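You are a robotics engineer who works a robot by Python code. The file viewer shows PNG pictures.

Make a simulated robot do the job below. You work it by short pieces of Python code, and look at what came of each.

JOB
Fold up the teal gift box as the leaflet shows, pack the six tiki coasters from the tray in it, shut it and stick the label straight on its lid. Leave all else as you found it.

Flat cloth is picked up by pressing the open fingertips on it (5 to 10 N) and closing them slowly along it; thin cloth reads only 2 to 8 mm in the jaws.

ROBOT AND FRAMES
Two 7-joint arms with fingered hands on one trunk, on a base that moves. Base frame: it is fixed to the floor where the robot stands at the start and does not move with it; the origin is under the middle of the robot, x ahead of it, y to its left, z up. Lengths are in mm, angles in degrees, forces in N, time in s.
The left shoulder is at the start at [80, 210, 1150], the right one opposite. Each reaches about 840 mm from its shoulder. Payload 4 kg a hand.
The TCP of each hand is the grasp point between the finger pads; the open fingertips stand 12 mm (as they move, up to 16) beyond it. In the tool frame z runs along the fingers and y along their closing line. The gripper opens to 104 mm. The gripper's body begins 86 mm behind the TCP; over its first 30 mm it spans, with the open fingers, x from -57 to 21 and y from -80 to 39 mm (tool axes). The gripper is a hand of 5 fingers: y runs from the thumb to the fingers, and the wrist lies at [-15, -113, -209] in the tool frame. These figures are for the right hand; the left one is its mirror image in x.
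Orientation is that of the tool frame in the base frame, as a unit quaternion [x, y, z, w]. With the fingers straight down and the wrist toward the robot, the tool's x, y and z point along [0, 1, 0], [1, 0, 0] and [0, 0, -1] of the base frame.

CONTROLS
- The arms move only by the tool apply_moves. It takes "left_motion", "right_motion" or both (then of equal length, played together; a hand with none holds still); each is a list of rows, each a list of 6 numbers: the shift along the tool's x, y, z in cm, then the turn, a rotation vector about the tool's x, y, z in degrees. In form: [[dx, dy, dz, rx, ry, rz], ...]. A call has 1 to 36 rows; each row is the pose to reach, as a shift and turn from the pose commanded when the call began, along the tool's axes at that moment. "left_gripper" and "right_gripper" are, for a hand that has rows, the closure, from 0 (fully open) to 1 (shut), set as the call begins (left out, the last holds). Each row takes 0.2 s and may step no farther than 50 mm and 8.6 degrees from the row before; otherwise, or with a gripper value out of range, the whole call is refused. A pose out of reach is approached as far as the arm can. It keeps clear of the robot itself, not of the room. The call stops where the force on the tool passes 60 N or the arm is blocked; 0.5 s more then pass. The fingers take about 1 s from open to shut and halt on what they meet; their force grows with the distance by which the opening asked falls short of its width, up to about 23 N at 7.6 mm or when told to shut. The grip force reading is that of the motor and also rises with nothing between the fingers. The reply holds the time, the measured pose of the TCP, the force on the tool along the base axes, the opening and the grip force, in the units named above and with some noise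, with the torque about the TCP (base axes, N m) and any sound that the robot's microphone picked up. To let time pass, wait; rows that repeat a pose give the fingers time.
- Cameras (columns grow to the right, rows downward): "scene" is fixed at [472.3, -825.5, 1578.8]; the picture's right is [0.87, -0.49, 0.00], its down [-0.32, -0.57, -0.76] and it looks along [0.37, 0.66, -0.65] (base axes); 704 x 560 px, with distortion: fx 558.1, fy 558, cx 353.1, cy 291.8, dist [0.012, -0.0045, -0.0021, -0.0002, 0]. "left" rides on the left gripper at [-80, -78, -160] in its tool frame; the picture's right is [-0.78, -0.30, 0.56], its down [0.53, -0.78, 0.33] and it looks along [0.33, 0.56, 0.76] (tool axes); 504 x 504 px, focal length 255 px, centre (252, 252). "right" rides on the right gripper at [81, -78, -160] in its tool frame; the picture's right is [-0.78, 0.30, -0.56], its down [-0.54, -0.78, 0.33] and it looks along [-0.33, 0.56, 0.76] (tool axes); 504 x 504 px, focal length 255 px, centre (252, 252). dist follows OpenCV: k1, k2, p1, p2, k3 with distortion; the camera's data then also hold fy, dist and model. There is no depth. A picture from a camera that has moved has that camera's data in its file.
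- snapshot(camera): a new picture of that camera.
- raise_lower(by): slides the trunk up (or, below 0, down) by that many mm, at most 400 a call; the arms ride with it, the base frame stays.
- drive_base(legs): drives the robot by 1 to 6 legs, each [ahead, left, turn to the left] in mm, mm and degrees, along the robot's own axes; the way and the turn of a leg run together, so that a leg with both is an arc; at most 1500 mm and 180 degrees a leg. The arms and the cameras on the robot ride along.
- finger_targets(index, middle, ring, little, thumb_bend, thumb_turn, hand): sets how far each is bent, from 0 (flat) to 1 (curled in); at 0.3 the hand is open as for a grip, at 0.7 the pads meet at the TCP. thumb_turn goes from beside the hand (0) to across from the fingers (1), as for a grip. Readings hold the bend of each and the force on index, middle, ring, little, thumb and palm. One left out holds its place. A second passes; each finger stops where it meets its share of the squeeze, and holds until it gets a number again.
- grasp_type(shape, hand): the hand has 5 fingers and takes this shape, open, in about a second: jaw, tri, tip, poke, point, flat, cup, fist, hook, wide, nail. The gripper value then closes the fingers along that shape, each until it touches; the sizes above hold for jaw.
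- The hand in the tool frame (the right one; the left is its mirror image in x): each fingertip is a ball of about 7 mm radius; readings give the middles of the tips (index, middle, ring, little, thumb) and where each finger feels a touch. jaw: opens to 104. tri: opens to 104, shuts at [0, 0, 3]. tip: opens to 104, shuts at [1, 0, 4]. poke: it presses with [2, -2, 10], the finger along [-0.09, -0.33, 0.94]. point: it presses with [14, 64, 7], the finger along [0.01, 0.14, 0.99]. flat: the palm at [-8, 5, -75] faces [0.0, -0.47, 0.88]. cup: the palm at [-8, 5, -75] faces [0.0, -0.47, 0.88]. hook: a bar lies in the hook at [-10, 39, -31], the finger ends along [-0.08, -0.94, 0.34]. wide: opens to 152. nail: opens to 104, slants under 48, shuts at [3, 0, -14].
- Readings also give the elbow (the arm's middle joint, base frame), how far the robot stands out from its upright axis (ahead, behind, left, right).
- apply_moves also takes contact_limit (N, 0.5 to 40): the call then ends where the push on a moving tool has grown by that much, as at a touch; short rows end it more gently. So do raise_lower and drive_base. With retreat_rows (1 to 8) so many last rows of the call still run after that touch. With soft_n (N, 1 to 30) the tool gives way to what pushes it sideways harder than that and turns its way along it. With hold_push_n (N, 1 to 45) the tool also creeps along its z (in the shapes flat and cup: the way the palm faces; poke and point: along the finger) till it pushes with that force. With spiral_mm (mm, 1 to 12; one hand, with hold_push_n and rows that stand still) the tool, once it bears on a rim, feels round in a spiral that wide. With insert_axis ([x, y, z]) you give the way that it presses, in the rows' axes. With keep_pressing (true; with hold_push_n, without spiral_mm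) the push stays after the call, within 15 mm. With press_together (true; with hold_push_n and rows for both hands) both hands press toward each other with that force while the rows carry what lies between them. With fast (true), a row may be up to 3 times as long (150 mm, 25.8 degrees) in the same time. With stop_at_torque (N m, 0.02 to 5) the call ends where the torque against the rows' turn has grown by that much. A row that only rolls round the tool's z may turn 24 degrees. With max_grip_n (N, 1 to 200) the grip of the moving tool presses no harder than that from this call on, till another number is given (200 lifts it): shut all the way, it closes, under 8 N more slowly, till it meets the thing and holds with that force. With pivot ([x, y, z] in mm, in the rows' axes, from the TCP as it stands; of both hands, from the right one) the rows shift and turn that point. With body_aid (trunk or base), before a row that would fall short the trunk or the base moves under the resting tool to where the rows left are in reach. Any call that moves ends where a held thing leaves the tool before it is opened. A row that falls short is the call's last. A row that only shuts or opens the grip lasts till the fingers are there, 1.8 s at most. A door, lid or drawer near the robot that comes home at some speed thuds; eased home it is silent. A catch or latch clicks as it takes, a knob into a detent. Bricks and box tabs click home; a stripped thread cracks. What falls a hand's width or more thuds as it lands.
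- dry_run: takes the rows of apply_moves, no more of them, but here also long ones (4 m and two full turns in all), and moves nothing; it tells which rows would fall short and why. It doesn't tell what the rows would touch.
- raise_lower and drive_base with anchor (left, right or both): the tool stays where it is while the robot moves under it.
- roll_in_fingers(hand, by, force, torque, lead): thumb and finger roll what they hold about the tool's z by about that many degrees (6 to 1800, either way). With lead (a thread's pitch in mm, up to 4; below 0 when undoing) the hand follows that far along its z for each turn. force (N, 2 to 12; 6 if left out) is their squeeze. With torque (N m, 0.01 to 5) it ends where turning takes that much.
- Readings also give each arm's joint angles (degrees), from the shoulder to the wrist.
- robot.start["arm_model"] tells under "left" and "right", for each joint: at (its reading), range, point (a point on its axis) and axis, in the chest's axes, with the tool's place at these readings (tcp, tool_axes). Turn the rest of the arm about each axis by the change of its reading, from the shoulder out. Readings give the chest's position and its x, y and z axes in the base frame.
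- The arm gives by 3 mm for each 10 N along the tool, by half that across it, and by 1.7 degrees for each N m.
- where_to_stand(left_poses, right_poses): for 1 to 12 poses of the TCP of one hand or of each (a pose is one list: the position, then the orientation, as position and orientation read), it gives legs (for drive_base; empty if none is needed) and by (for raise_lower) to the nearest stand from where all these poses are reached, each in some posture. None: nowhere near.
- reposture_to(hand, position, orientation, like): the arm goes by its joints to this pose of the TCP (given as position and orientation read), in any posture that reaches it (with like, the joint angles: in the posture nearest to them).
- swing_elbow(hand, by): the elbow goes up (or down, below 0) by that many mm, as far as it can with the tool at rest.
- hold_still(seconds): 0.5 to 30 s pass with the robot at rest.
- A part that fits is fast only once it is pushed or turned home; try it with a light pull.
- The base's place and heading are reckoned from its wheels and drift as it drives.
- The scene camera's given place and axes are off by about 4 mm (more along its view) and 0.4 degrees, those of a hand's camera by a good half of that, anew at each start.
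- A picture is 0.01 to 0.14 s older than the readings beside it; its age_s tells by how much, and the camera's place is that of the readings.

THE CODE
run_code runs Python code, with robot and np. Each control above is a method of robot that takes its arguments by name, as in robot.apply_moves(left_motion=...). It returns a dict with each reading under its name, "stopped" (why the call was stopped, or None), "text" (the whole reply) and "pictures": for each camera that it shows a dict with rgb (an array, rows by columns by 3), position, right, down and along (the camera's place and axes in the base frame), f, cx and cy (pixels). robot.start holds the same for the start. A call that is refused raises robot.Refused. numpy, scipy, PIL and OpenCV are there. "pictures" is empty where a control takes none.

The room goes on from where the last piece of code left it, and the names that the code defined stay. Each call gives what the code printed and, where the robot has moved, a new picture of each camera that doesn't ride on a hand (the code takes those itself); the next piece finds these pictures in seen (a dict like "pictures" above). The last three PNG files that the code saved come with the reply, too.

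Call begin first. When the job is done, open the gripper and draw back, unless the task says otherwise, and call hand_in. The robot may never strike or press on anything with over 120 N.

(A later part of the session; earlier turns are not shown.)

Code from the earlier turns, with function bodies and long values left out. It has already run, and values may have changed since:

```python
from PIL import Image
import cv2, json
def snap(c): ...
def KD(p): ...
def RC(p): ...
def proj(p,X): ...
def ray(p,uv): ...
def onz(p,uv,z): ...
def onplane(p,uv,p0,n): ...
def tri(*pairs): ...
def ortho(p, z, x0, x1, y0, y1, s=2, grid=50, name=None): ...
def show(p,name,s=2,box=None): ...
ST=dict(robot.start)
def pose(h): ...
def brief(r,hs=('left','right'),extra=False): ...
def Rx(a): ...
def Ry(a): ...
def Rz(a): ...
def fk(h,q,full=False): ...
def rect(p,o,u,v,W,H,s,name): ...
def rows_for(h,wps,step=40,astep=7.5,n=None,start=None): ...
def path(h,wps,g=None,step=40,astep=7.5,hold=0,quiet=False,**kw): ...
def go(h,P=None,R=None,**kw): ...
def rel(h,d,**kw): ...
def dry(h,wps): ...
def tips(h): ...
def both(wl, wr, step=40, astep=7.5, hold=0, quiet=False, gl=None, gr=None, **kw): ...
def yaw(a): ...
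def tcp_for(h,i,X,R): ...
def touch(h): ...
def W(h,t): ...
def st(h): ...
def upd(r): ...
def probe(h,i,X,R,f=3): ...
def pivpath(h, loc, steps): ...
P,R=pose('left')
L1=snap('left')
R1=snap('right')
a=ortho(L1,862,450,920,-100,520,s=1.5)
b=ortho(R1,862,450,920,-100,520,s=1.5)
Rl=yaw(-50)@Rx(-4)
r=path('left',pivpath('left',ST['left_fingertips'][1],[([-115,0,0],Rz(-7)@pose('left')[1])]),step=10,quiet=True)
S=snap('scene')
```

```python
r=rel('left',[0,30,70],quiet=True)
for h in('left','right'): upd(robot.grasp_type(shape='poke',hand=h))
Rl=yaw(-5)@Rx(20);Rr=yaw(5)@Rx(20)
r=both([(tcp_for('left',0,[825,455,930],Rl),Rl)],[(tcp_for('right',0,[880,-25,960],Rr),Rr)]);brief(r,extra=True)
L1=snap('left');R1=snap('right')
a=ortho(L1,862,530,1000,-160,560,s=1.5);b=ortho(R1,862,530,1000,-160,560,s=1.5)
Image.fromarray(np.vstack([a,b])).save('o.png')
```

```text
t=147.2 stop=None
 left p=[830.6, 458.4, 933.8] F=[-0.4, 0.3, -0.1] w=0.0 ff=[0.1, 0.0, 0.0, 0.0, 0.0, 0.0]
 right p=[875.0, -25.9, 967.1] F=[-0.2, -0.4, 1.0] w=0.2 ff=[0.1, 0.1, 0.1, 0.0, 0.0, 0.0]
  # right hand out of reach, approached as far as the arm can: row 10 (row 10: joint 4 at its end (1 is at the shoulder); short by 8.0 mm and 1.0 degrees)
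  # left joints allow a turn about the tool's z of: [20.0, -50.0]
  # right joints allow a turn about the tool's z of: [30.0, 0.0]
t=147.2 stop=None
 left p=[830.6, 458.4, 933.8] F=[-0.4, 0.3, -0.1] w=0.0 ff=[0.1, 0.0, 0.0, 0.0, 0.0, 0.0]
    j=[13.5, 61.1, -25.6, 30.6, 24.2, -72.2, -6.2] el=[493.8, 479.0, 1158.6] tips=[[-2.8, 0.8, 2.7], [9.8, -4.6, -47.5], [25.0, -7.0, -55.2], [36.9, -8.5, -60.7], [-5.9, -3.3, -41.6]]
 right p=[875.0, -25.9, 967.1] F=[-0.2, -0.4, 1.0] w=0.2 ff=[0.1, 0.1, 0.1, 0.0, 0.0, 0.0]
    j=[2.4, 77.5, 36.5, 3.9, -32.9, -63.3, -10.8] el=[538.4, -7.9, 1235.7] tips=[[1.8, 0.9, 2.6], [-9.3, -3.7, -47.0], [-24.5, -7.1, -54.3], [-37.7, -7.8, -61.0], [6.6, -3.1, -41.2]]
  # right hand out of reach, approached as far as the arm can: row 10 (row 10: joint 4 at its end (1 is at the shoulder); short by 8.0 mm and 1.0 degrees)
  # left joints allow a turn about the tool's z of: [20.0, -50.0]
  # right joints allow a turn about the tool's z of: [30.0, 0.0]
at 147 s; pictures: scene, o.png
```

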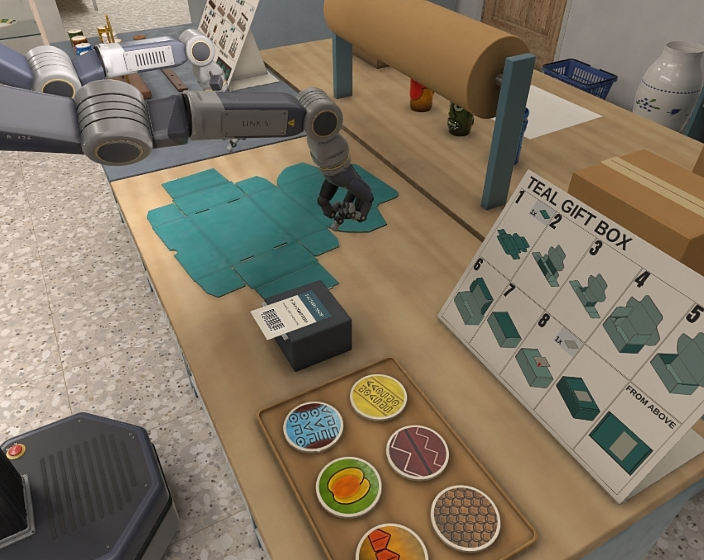

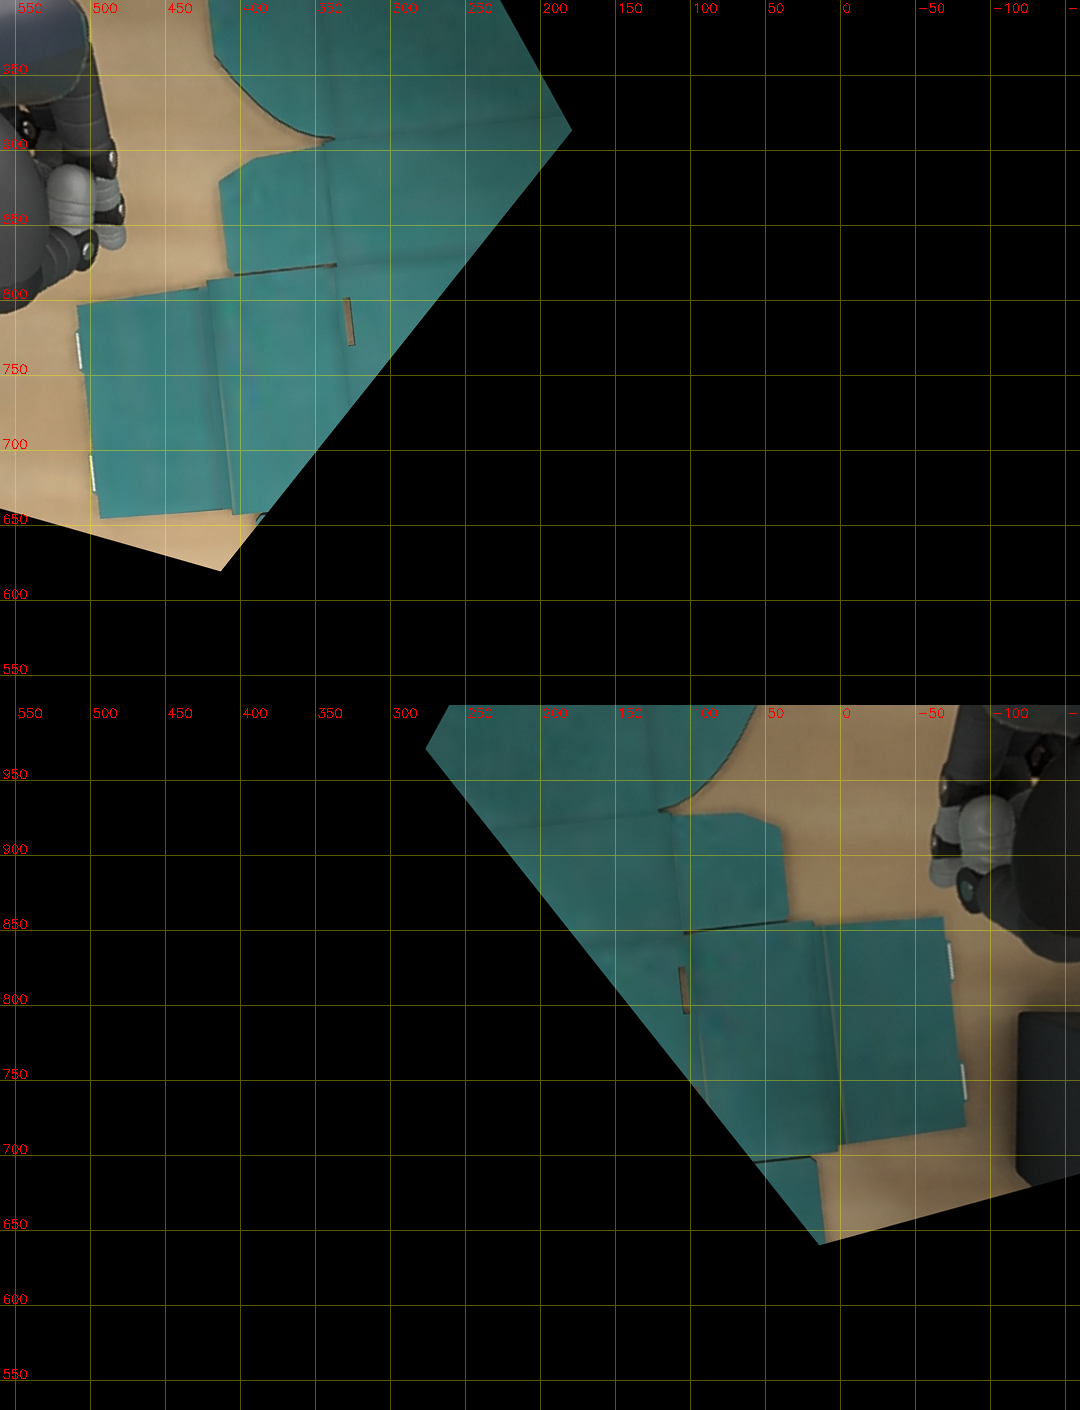

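```python
Rr=yaw(5)@Rx(10)
r=both([(tcp_for('left',0,[820,455,878],Rl),Rl)],[(tcp_for('right',0,[872,-20,878],Rr),Rr)]);
for h in('left','right'):
    r=rel(h,[0,0,-14],step=2,contact_limit=2,quiet=True);st(h);print(tips(h)[0])
Rr=yaw(5)@Rx(18)
zl=tips('left')[0][2];zr=tips('right')[0][2]
r=both([(tcp_for('left',0,[812,455,zl],Rl),Rl)],[(tcp_for('right',0,[830,-20,zr+0.7],Rr),Rr)],step=8,quiet=True);st('left');st('right')
S=snap('scene');ortho(S,862,450,1200,-120,580,s=1.2,name='o.png');
```

```text
t=149.0 stop=None
 left p=[819.8, 456.8, 882.2] F=[-1.0, -0.2, -0.4] w=0.0 ff=[0.0, 0.0, 0.0, 0.1, 0.0, 0.0]
 right p=[867.6, -23.9, 880.1] F=[0.0, -0.3, -0.3] w=0.2 ff=[0.1, 0.0, 0.0, 0.1, 0.0, 0.1]
  # left joints allow a turn about the tool's z of: [20.0, -50.0]
  # right joints allow a turn about the tool's z of: [40.0, -10.0]
t=151.0 stop=stopped in row 7 (left hand): the force on the tool changed by as much as was asked; the commanded pose now lies on the row's line, as far along as the tool got
 left p=[820.5, 456.7, 872.5] F=[0.1, 0.1, 0.5] w=0.0 ff=[0.2, 0.1, 0.0, 0.0, 0.0, 0.1]
  # left joints allow a turn about the tool's z of: [20.0, -50.0]
  # stopped in row 7 (left hand): the force on the tool changed by as much as was asked; the commanded pose now lies on the row's line, as far along as the tool got
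left P [820.5, 456.7, 872.5] F [0.1, 0.1, 0.5] ff [0.2, 0.1, 0.0, 0.0, 0.0, 0.1] touch []
[819.9 455.  868.2]
t=152.8 stop=stopped in row 6 (right hand): the force on the tool changed by as much as was asked; the commanded pose now lies on the row's line, as far along as the tool got
 right p=[867.8, -22.8, 872.2] F=[-1.4, 0.6, 0.5] w=0.2 ff=[0.6, 0.0, 0.0, 0.1, 0.0, 0.0]
  # right_touch: [[4.2, 2.2, 11.5], -, -, -, -]
  # right joints allow a turn about the tool's z of: [40.0, -10.0]
  # stopped in row 6 (right hand): the force on the tool changed by as much as was asked; the commanded pose now lies on the row's line, as far along as the tool got
right P [867.8, -22.8, 872.2] F [-1.4, 0.6, 0.5] ff [0.6, 0.0, 0.0, 0.1, 0.0, 0.0] touch [(0, [4.2, 2.2, 11.5], [867.6, -18.6, 860.5])]
[867.6 -20.2 870.5]
left P [813.0, 457.5, 870.4] F [1.0, -0.2, 0.3] ff [0.3, 0.0, 0.1, 0.1, 0.1, 0.0] touch [(0, [-3.1, -1.9, 9.4], [807.7, 454.9, 862.2])]
right P [832.3, -22.7, 873.4] F [1.0, -0.4, 1.9] ff [2.7, 0.0, 0.1, 0.0, 0.0, 0.1] touch [(0, [1.3, 3.1, 10.0], [832.1, -21.4, 862.9])]
at 154 s; pictures: scene, o.png
```

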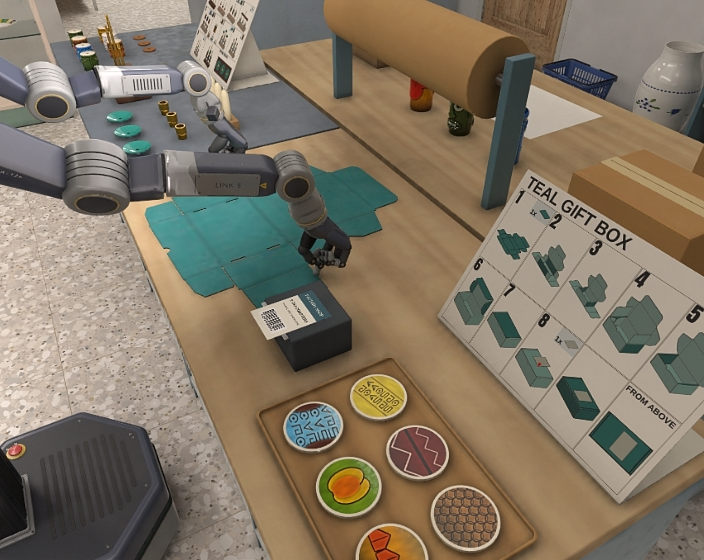

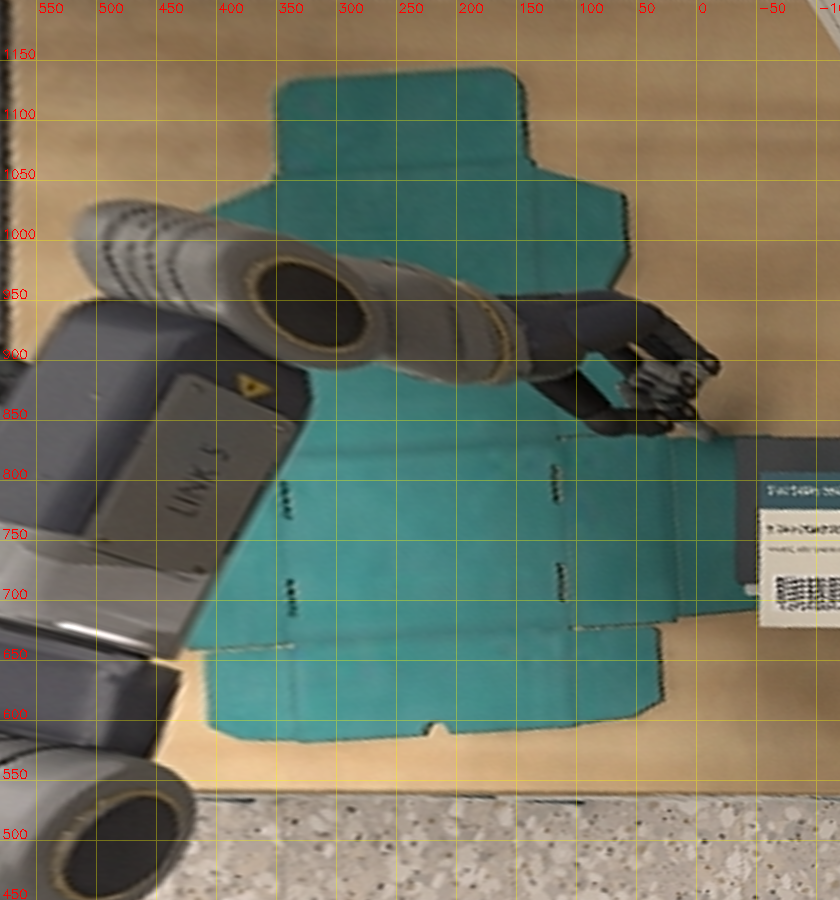

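```python
P=pose('right')[0]
r=path('right',[(P+[0,0,5],None),(P+[14,0,5],None)],quiet=True)
r=rel('right',[0,0,-12],step=2,contact_limit=2,quiet=True)
r=both([(pose('left')[0]+[0,0,-0.01],None)],[(pose('right')[0]+[0,0,-0.01],None)],hold=2,hold_push_n=2.5,quiet=True);st('left');st('right')
pl=pose('left')[0];pr=pose('right')[0]
r=both([(pl,None),(pl+[-78,0,0],None)],[([pl[0],pr[1],pr[2]],None),([pl[0]-78,pr[1],pr[2]],None)],step=6,hold_push_n=2.5,quiet=True);st('left');st('right')
S=snap('scene');ortho(S,862,450,1200,-120,580,s=1.2,name='o.png');
```

```text
t=156.5 stop=stopped in row 5 (right hand): the force on the tool changed by as much as was asked; the commanded pose now lies on the row's line, as far along as the tool got
 right p=[846.1, -23.5, 870.9] F=[-0.4, 0.5, 2.0] w=0.2 ff=[2.1, 0.0, 0.0, 0.0, 0.0, 0.0]
  # right_touch: [[6.2, 3.2, 10.0], -, -, -, -]
  # right joints allow a turn about the tool's z of: [30.0, -10.0]
  # stopped in row 5 (right hand): the force on the tool changed by as much as was asked; the commanded pose now lies on the row's line, as far along as the tool got
left P [809.1, 458.3, 868.7] F [0.5, -0.4, 1.5] ff [2.6, 0.0, 0.1, 0.0, 0.0, 0.0] touch [(0, [-2.9, -0.9, 7.6], [805.4, 455.7, 861.9])]
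right P [844.0, -23.3, 871.0] F [-0.2, 0.2, 1.9] ff [1.0, 0.0, 0.0, 0.1, 0.0, 0.1] touch [(0, [4.9, 2.1, 11.5], [842.0, -18.5, 859.4])]
left P [736.0, 457.5, 874.5] F [0.2, -0.6, 1.7] ff [0.6, 0.0, 0.1, 0.1, 0.1, 0.0] touch [(0, [-5.0, 4.4, 11.6], [735.7, 452.5, 862.1])]
right P [732.6, -24.3, 874.0] F [0.0, -0.4, 0.5] ff [1.0, 0.1, 0.0, 0.0, 0.0, 0.0] touch [(0, [5.4, 3.7, 10.7], [732.3, -18.9, 862.7])]
at 162 s; pictures: scene, o.png
```

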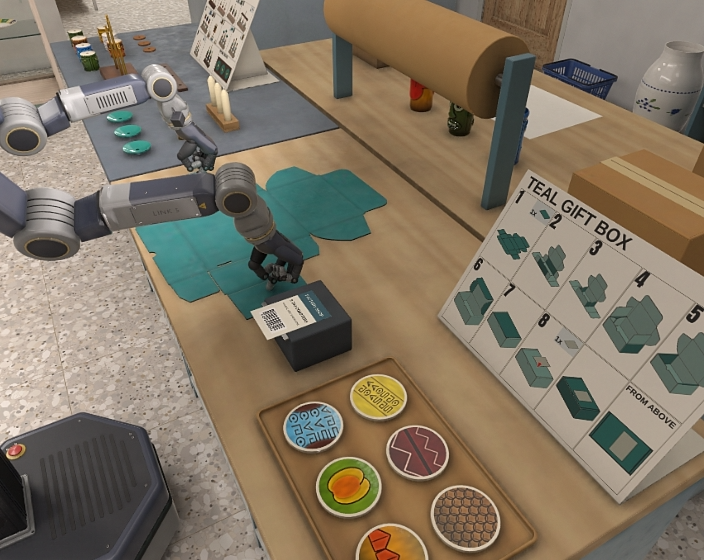

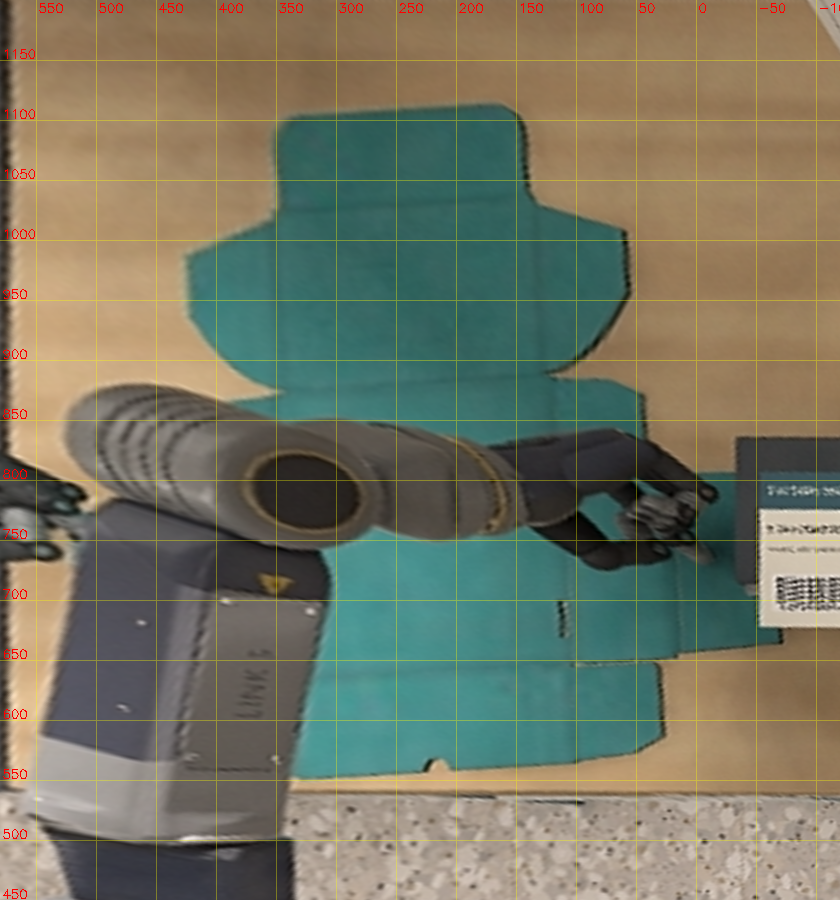

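```python
Rl=yaw(-5)@Rx(28);Rr=yaw(5)@Rx(28)
pl=pose('left')[0];pr=pose('right')[0]
r=both([(pl+[0,0,10],None),(tcp_for('left',0,[790,455,880],Rl),Rl)],[(pr+[0,0,10],None),(tcp_for('right',0,[818,-20,880],Rr),Rr)],quiet=True)
import io,contextlib
def silent(f,*a,**k):
    with contextlib.redirect_stdout(io.StringIO()): return f(*a,**k)
for h in('left','right'):
    r=silent(rel,h,[0,0,-16],step=2,contact_limit=2);r=rel(h,[0,0,-1.8],quiet=True);st(h)
for dl,dr in((0,-28),(-32,-32),(-32,-32)):
    pl=pose('left')[0];pr=pose('right')[0]
    r=both([(pl+[dl,0,0],None)],[(pr+[dr,0,0],None)],step=5,quiet=True);st('left');st('right')
S=snap('scene');ortho(S,862,450,1200,-120,580,s=1.2,name='o.png');
```

```text
left P [792.7, 455.3, 871.3] F [-0.1, -0.7, 2.5] ff [2.4, 0.0, 0.1, 0.0, 0.0, 0.0] touch [(0, [-4.6, 1.3, 11.2], [788.2, 451.1, 860.8])]
right P [814.8, -22.7, 873.0] F [-0.1, 0.5, 0.0] ff [0.1, 0.0, 0.1, 0.1, 0.1, 0.1] touch []
left P [791.4, 454.6, 871.6] F [-2.1, -0.2, 5.1] ff [5.3, 0.1, 0.0, 0.1, 0.1, 0.0] touch [(0, [-4.2, 3.1, 11.3], [788.4, 450.6, 860.2])]
right P [786.9, -23.3, 871.5] F [0.2, 0.1, 0.2] ff [0.0, 0.0, 0.0, 0.0, 0.0, 0.0] touch []
left P [758.4, 456.0, 870.9] F [0.8, 0.7, 3.3] ff [3.1, 0.0, 0.0, 0.0, 0.1, 0.0] touch [(0, [-3.7, 2.5, 9.6], [755.8, 452.5, 861.3])]
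right P [754.0, -22.2, 873.0] F [0.1, -0.7, 0.6] ff [1.3, 0.0, 0.0, 0.0, 0.0, 0.1] touch [(0, [3.5, 2.3, 9.8], [751.2, -18.9, 863.3])]
left P [727.5, 456.1, 870.9] F [1.6, 0.4, 3.0] ff [3.4, 0.0, 0.0, 0.0, 0.0, 0.1] touch [(0, [-2.8, 0.6, 10.5], [722.9, 453.7, 861.3])]
right P [722.8, -22.5, 873.0] F [1.3, -0.7, 1.2] ff [1.5, 0.0, 0.1, 0.0, 0.0, 0.0] touch [(0, [2.9, 3.6, 9.5], [721.3, -19.7, 862.9])]
at 175 s; pictures: scene, o.png
```

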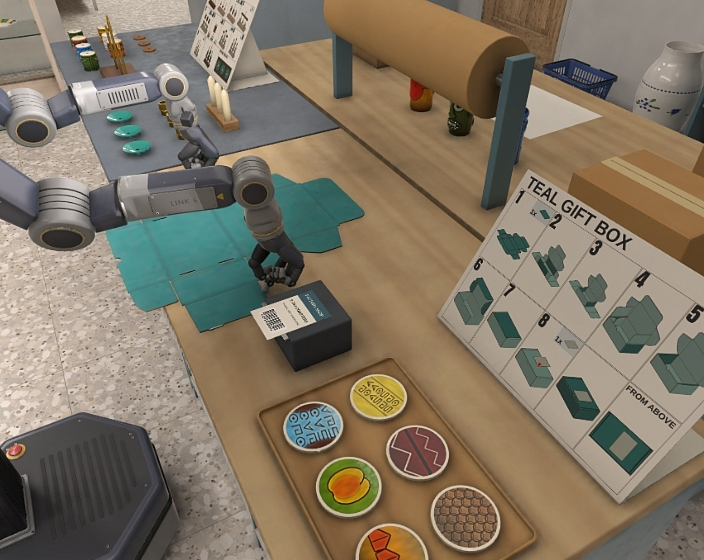

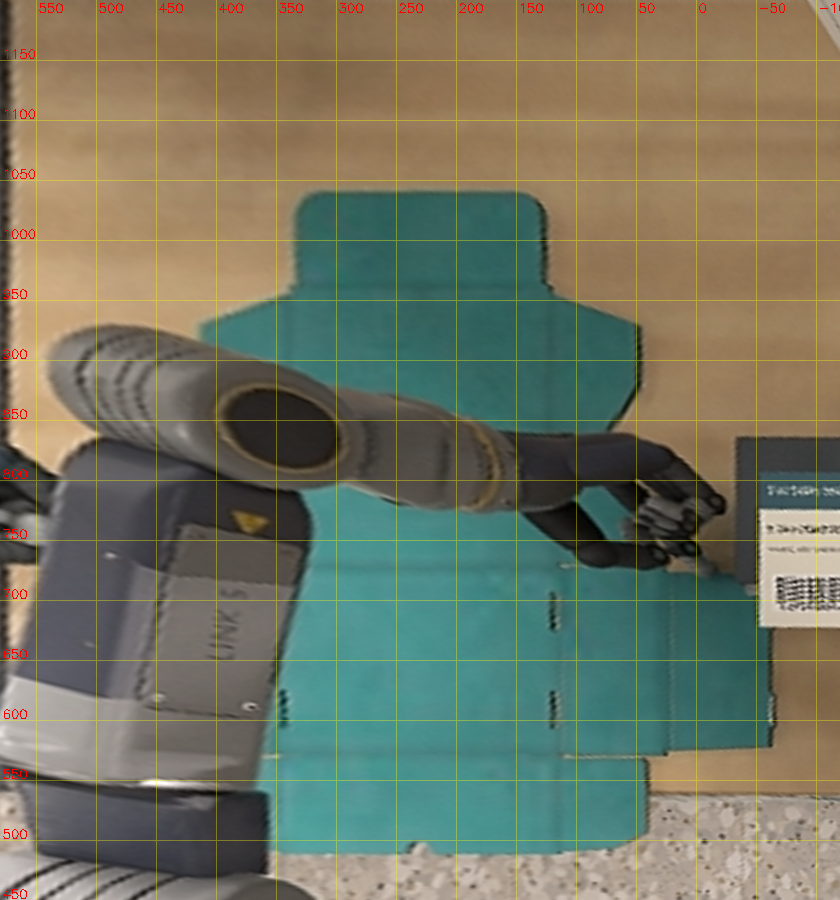

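```python
pl=pose('left')[0];pr=pose('right')[0]
r=both([(pl+[5,0,30],None),([700,400,980],yaw(-50))],[(pr+[5,0,30],None),([660,80,1000],yaw(0))],quiet=True)
r=upd(robot.drive_base(legs=[[-110,0,0]]));print(r['robot x, y, heading'])
upd(robot.grasp_type(shape='jaw',hand='left'))
upd(robot.grasp_type(shape='nail',hand='right'))
r=rel('right',[0,0,0.1],g=0.68,hold=2,quiet=True)
r=upd(robot.finger_targets(hand='right',index=0.1,middle=0.1,ring=0.1,little=0.1));print(r['right_fingertips'],r['right_bend'])
r=both([([660,360,930],yaw(-85)@Rx(-1.2))],[([500,190,960],yaw(0)@Rx(-25))]);brief(r,extra=True)
L1=snap('left');R1=snap('right')
a=ortho(L1,862,450,920,-100,560,s=1.5);b=ortho(R1,862,450,920,-100,560,s=1.5)
Image.fromarray(np.vstack([a,b])).save('o.png');show(R1,'r.png')
```

```text
[56.7, 199.7, -0.0]
[[7.4, 48.1, -5.5], [-9.7, 8.8, -22.0], [-26.7, 2.3, -31.1], [-37.8, -0.6, -39.5], [0.4, -25.0, -15.5]] [0.42, 0.77, 0.81, 0.82, 0.42, 1.0]
t=186.0 stop=None
 left p=[659.3, 359.8, 929.8] F=[0.7, -0.5, -0.2] w=96.3 ff=[0.0, 0.0, 0.0, 0.0, 0.0, 0.0]
 right p=[501.0, 188.1, 959.7] F=[-0.5, 0.1, -0.5] w=84.0 ff=[0.1, 0.0, 0.0, 0.1, 0.0, 0.1]
  # left joints allow a turn about the tool's z of: [20.0, -190.0]
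  # right joints allow a turn about the tool's z of: [180.0, -140.0]
t=186.0 stop=None
 left p=[659.3, 359.8, 929.8] F=[0.7, -0.5, -0.2] w=96.3 ff=[0.0, 0.0, 0.0, 0.0, 0.0, 0.0]
    j=[15.4, 54.6, -25.6, 36.0, 59.1, -85.8, -87.9] el=[360.8, 482.7, 1129.2] tips=[[-5.5, 58.8, 4.1], [11.4, 59.4, 4.0], [27.1, 60.2, 0.6], [42.3, 55.3, -18.2], [-0.3, -59.6, 1.6]]
 right p=[501.0, 188.1, 959.7] F=[-0.5, 0.1, -0.5] w=84.0 ff=[0.1, 0.0, 0.0, 0.1, 0.0, 0.1]
    j=[-70.2, -4.5, 21.6, 106.1, -47.9, -62.0, 56.9] el=[116.1, -44.9, 1020.7] tips=[[8.1, 74.0, -7.0], [-10.9, 58.2, -5.2], [-28.6, 47.2, -11.1], [-43.2, 37.0, -24.4], [0.9, -24.4, -14.7]]
  # left joints allow a turn about the tool's z of: [20.0, -190.0]
  # right joints allow a turn about the tool's z of: [180.0, -140.0]
at 186 s; pictures: scene, o.png, r.png
```

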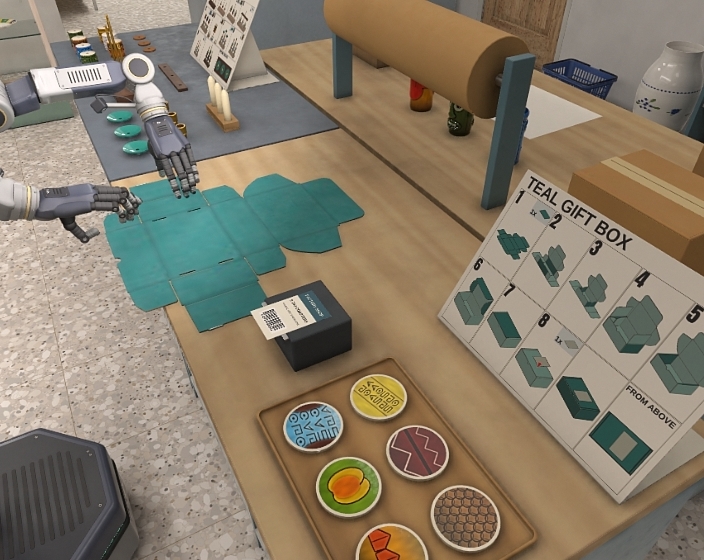

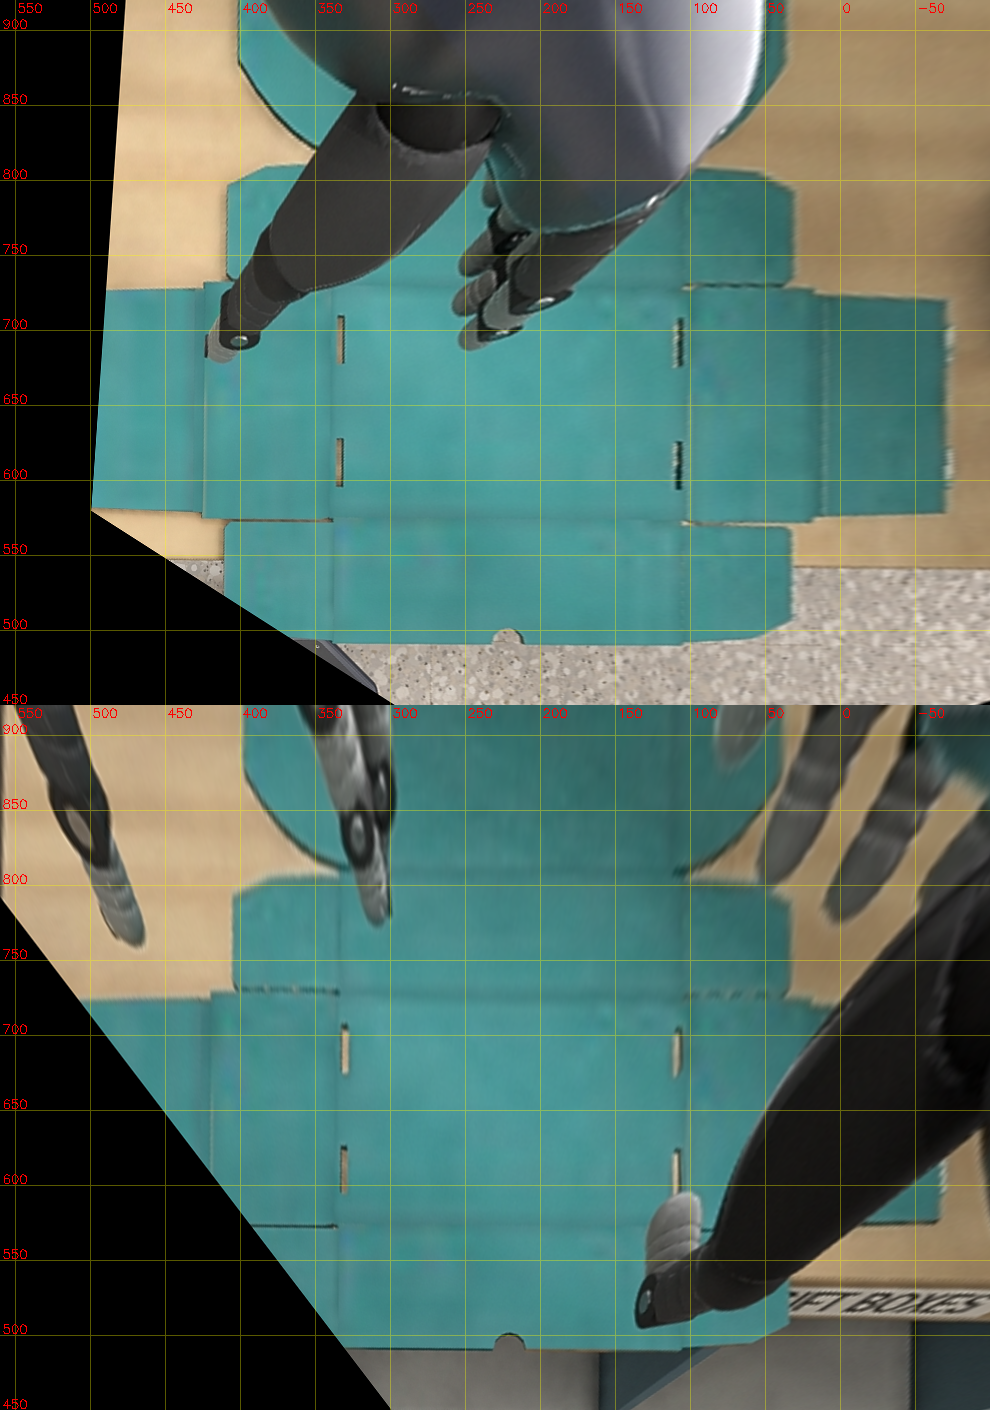

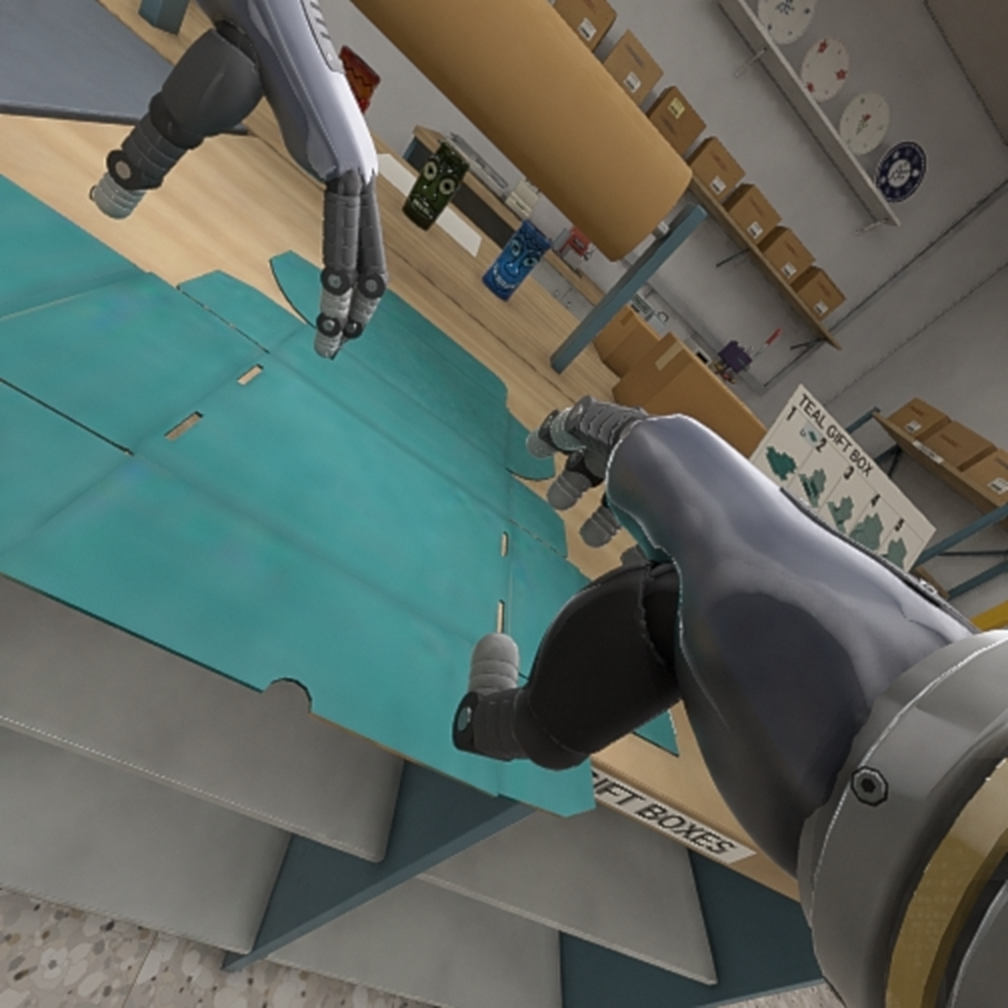

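```python
for k in range(2): r=upd(robot.finger_targets(hand='right',index=0.1,middle=0.1,ring=0.1,little=0.1))
print(r['right_fingertips'])
def press(h,f,depth=25,**kw):
    r=silent(rel,h,[0,0,-depth],step=3,contact_limit=3)
    r=rel(h,[0,0,0.01],hold=4,hold_push_n=f,keep_pressing=True,quiet=True,**kw);st(h)
go('left',[660,352,885],yaw(-85)@Rx(-1.4),quiet=True);press('left',18)
Rr=yaw(0)@Rx(-25)
T=lambda X,R=Rr,h='right',i=4:(tcp_for(h,i,X,R),R)
r=path('right',[T([468,185,900]),T([468,185,846]),T([504,185,846])],step=25,quiet=True);st('right')
def arc(hp,out,th,r,off):
    # hp hinge point, out: horizontal unit vector from the hinge to the flat flap's edge
    t=np.radians(th);out=np.array(out,float);up=np.array([0,0,1.])
    return np.array(hp,float)+r*(out*np.cos(t)+up*np.sin(t))+off*(out*np.sin(t)-up*np.cos(t))
for a0,a1 in((0,20),(20,45),(45,70)):
    r=path('right',[T(arc([573,185,861],[-1,0,0],a,68,9)) for a in np.linspace(a0,a1,5)],hold=4,quiet=True);st('right');print(r.get('right_mean force'),r.get('left_mean force'))
show(snap('right'),'r.png')
```

```text
[[10.2, 85.3, -12.5], [-11.4, 92.2, -8.0], [-30.1, 85.9, -13.4], [-49.9, 71.0, -30.7], [1.4, -25.3, -14.5]]
left P [662.2, 351.9, 872.3] F [-2.7, 3.5, 17.9] ff [0.1, 12.2, 0.1, 0.0, 6.6, 0.0] touch [(1, [9.6, 60.1, 11.3], [677.0, 292.5, 863.2]), (4, [-3.2, -64.8, 5.9], [653.5, 415.9, 864.0])]
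right P [532.9, 181.3, 843.3] F [-0.4, 0.6, -0.5] ff [0.1, 0.0, 0.1, 0.0, 0.0, 0.0] touch []
right P [537.1, 187.0, 870.9] F [0.5, -1.0, -4.8] ff [0.0, 0.0, 0.1, 0.0, 4.0, 0.0] touch [(4, [1.0, -21.7, -17.9], [509.8, 187.8, 877.8])]
[0.36, -0.49, -3.98] [-4.25, 3.0, 18.32]
right P [547.3, 182.9, 899.8] F [-0.3, -0.5, -6.0] ff [0.0, 0.0, 0.0, 0.0, 4.3, 0.1] touch [(4, [1.4, -21.7, -16.4], [520.7, 184.4, 905.4])]
[-0.4, -0.46, -5.05] [-2.65, 1.87, 18.85]
right P [571.2, 184.6, 924.2] F [-1.5, -0.6, -3.5] ff [0.0, 0.1, 0.1, 0.1, 3.4, 0.0] touch [(4, [0.5, -21.7, -13.8], [545.7, 185.1, 927.6])]
[-2.32, -0.89, -3.6] [-0.27, -0.25, 17.38]
at 203 s; pictures: scene, r.png
```

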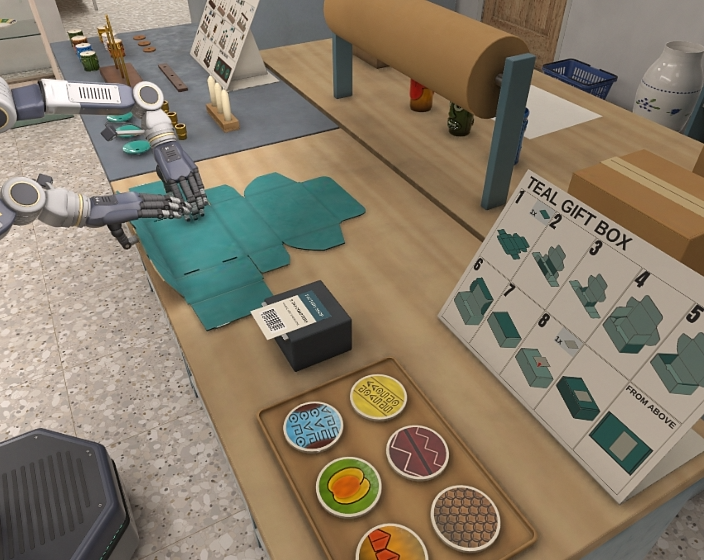

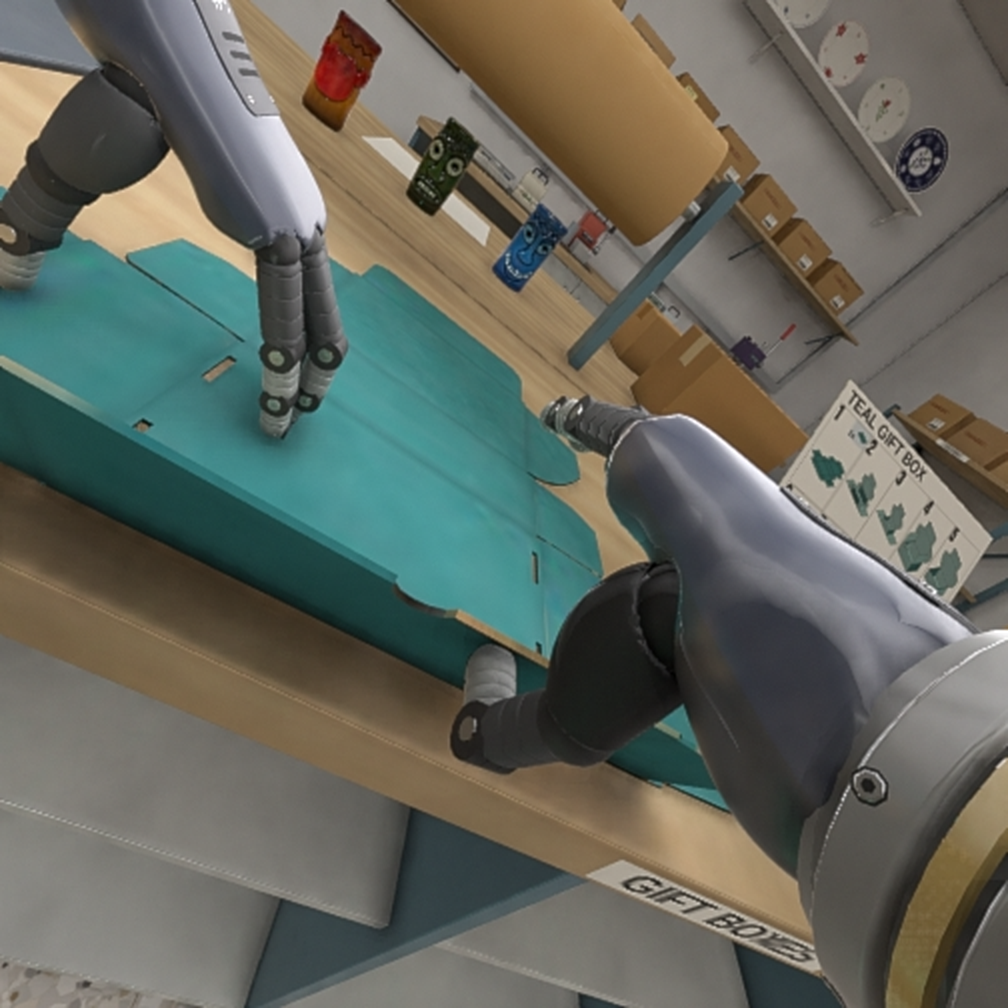

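```python
S=snap('scene');show(S,'s.png',3.5,(80,140,400,360));show(snap('left'),'l.png')
```

```text
at 205 s; pictures: s.png, l.png
```

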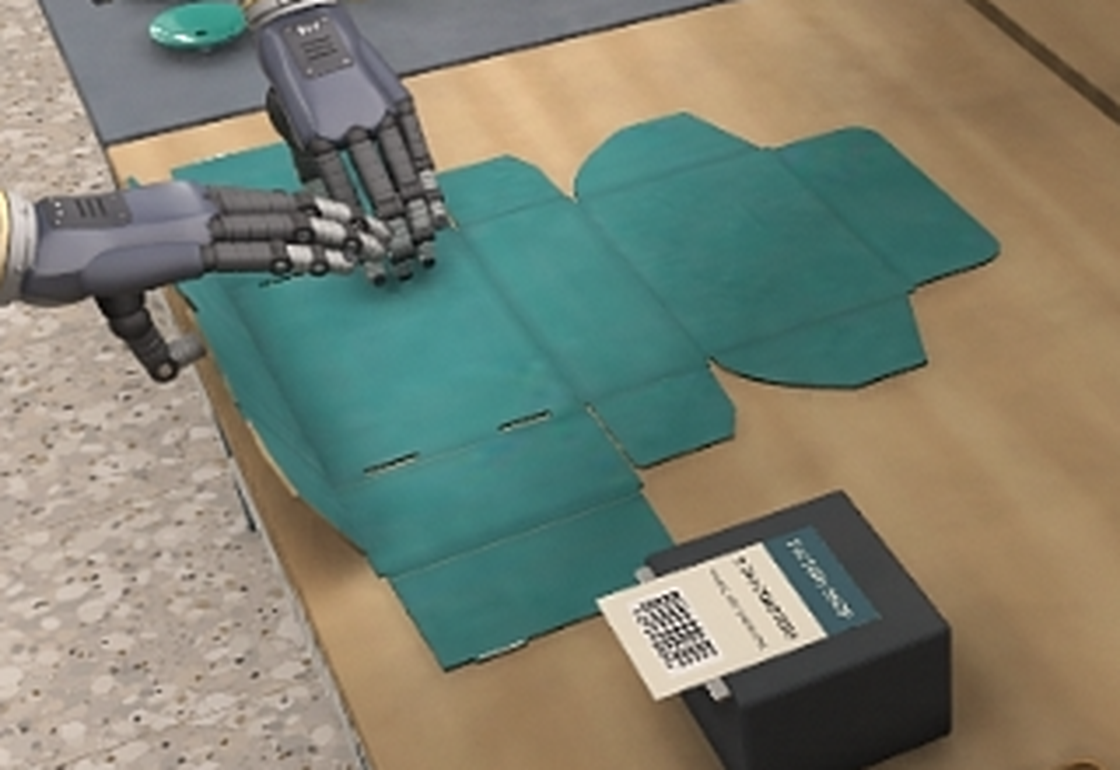

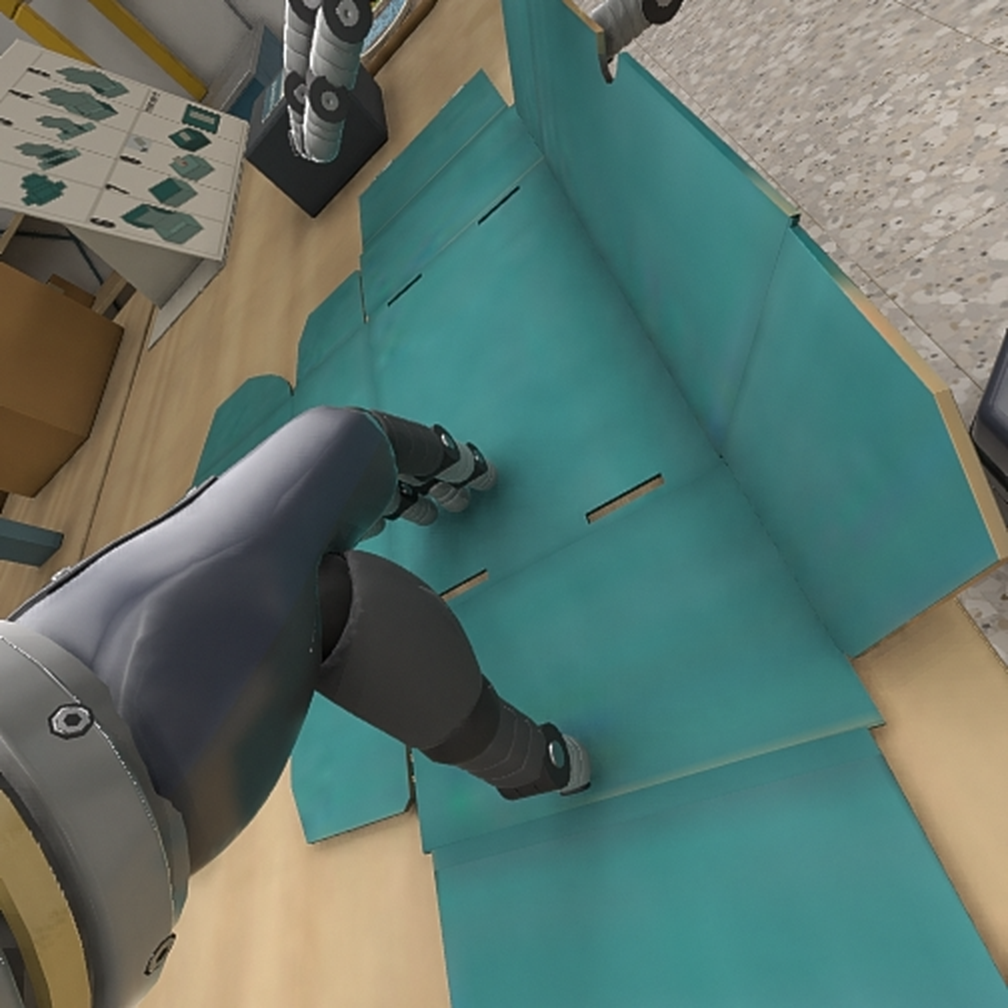

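```python
def wire(p,segs,name,s=2,box=None,col=(255,0,0)):
    im=Image.fromarray(p['rgb'])
    if box is None: box=(0,0,im.width,im.height)
    im=im.crop(box);im=np.array(im.resize((int(im.width*s),int(im.height*s)),Image.LANCZOS))
    for a,b in segs:
        X=np.linspace(a,b,12);uv=proj(p,X)
        uv=(uv+0.5-np.array(box[:2]))*s-0.5
        for u0,u1 in zip(uv[:-1],uv[1:]):
            if np.abs(u0).max()<5000 and np.abs(u1).max()<5000: cv2.line(im,tuple(np.round(u0*8).astype(int)),tuple(np.round(u1*8).astype(int)),col,1,cv2.LINE_AA,3)
    Image.fromarray(im).save(name)
r=path('right',[T(arc([573,185,861],[-1,0,0],a,68,9)) for a in np.linspace(70,35,6)],hold=4,quiet=True);st('right')
L1=snap('left');R1=snap('right');show(L1,'l.png');show(R1,'r.png')
ortho(L1,863,450,920,-100,560,s=1.5,name='o.png');
```

```text
right P [543.7, 184.1, 892.8] F [0.3, 1.0, 0.3] ff [0.0, 0.1, 0.0, 0.1, 0.1, 0.0] touch []
at 210 s; pictures: scene, l.png, r.png, o.png
```

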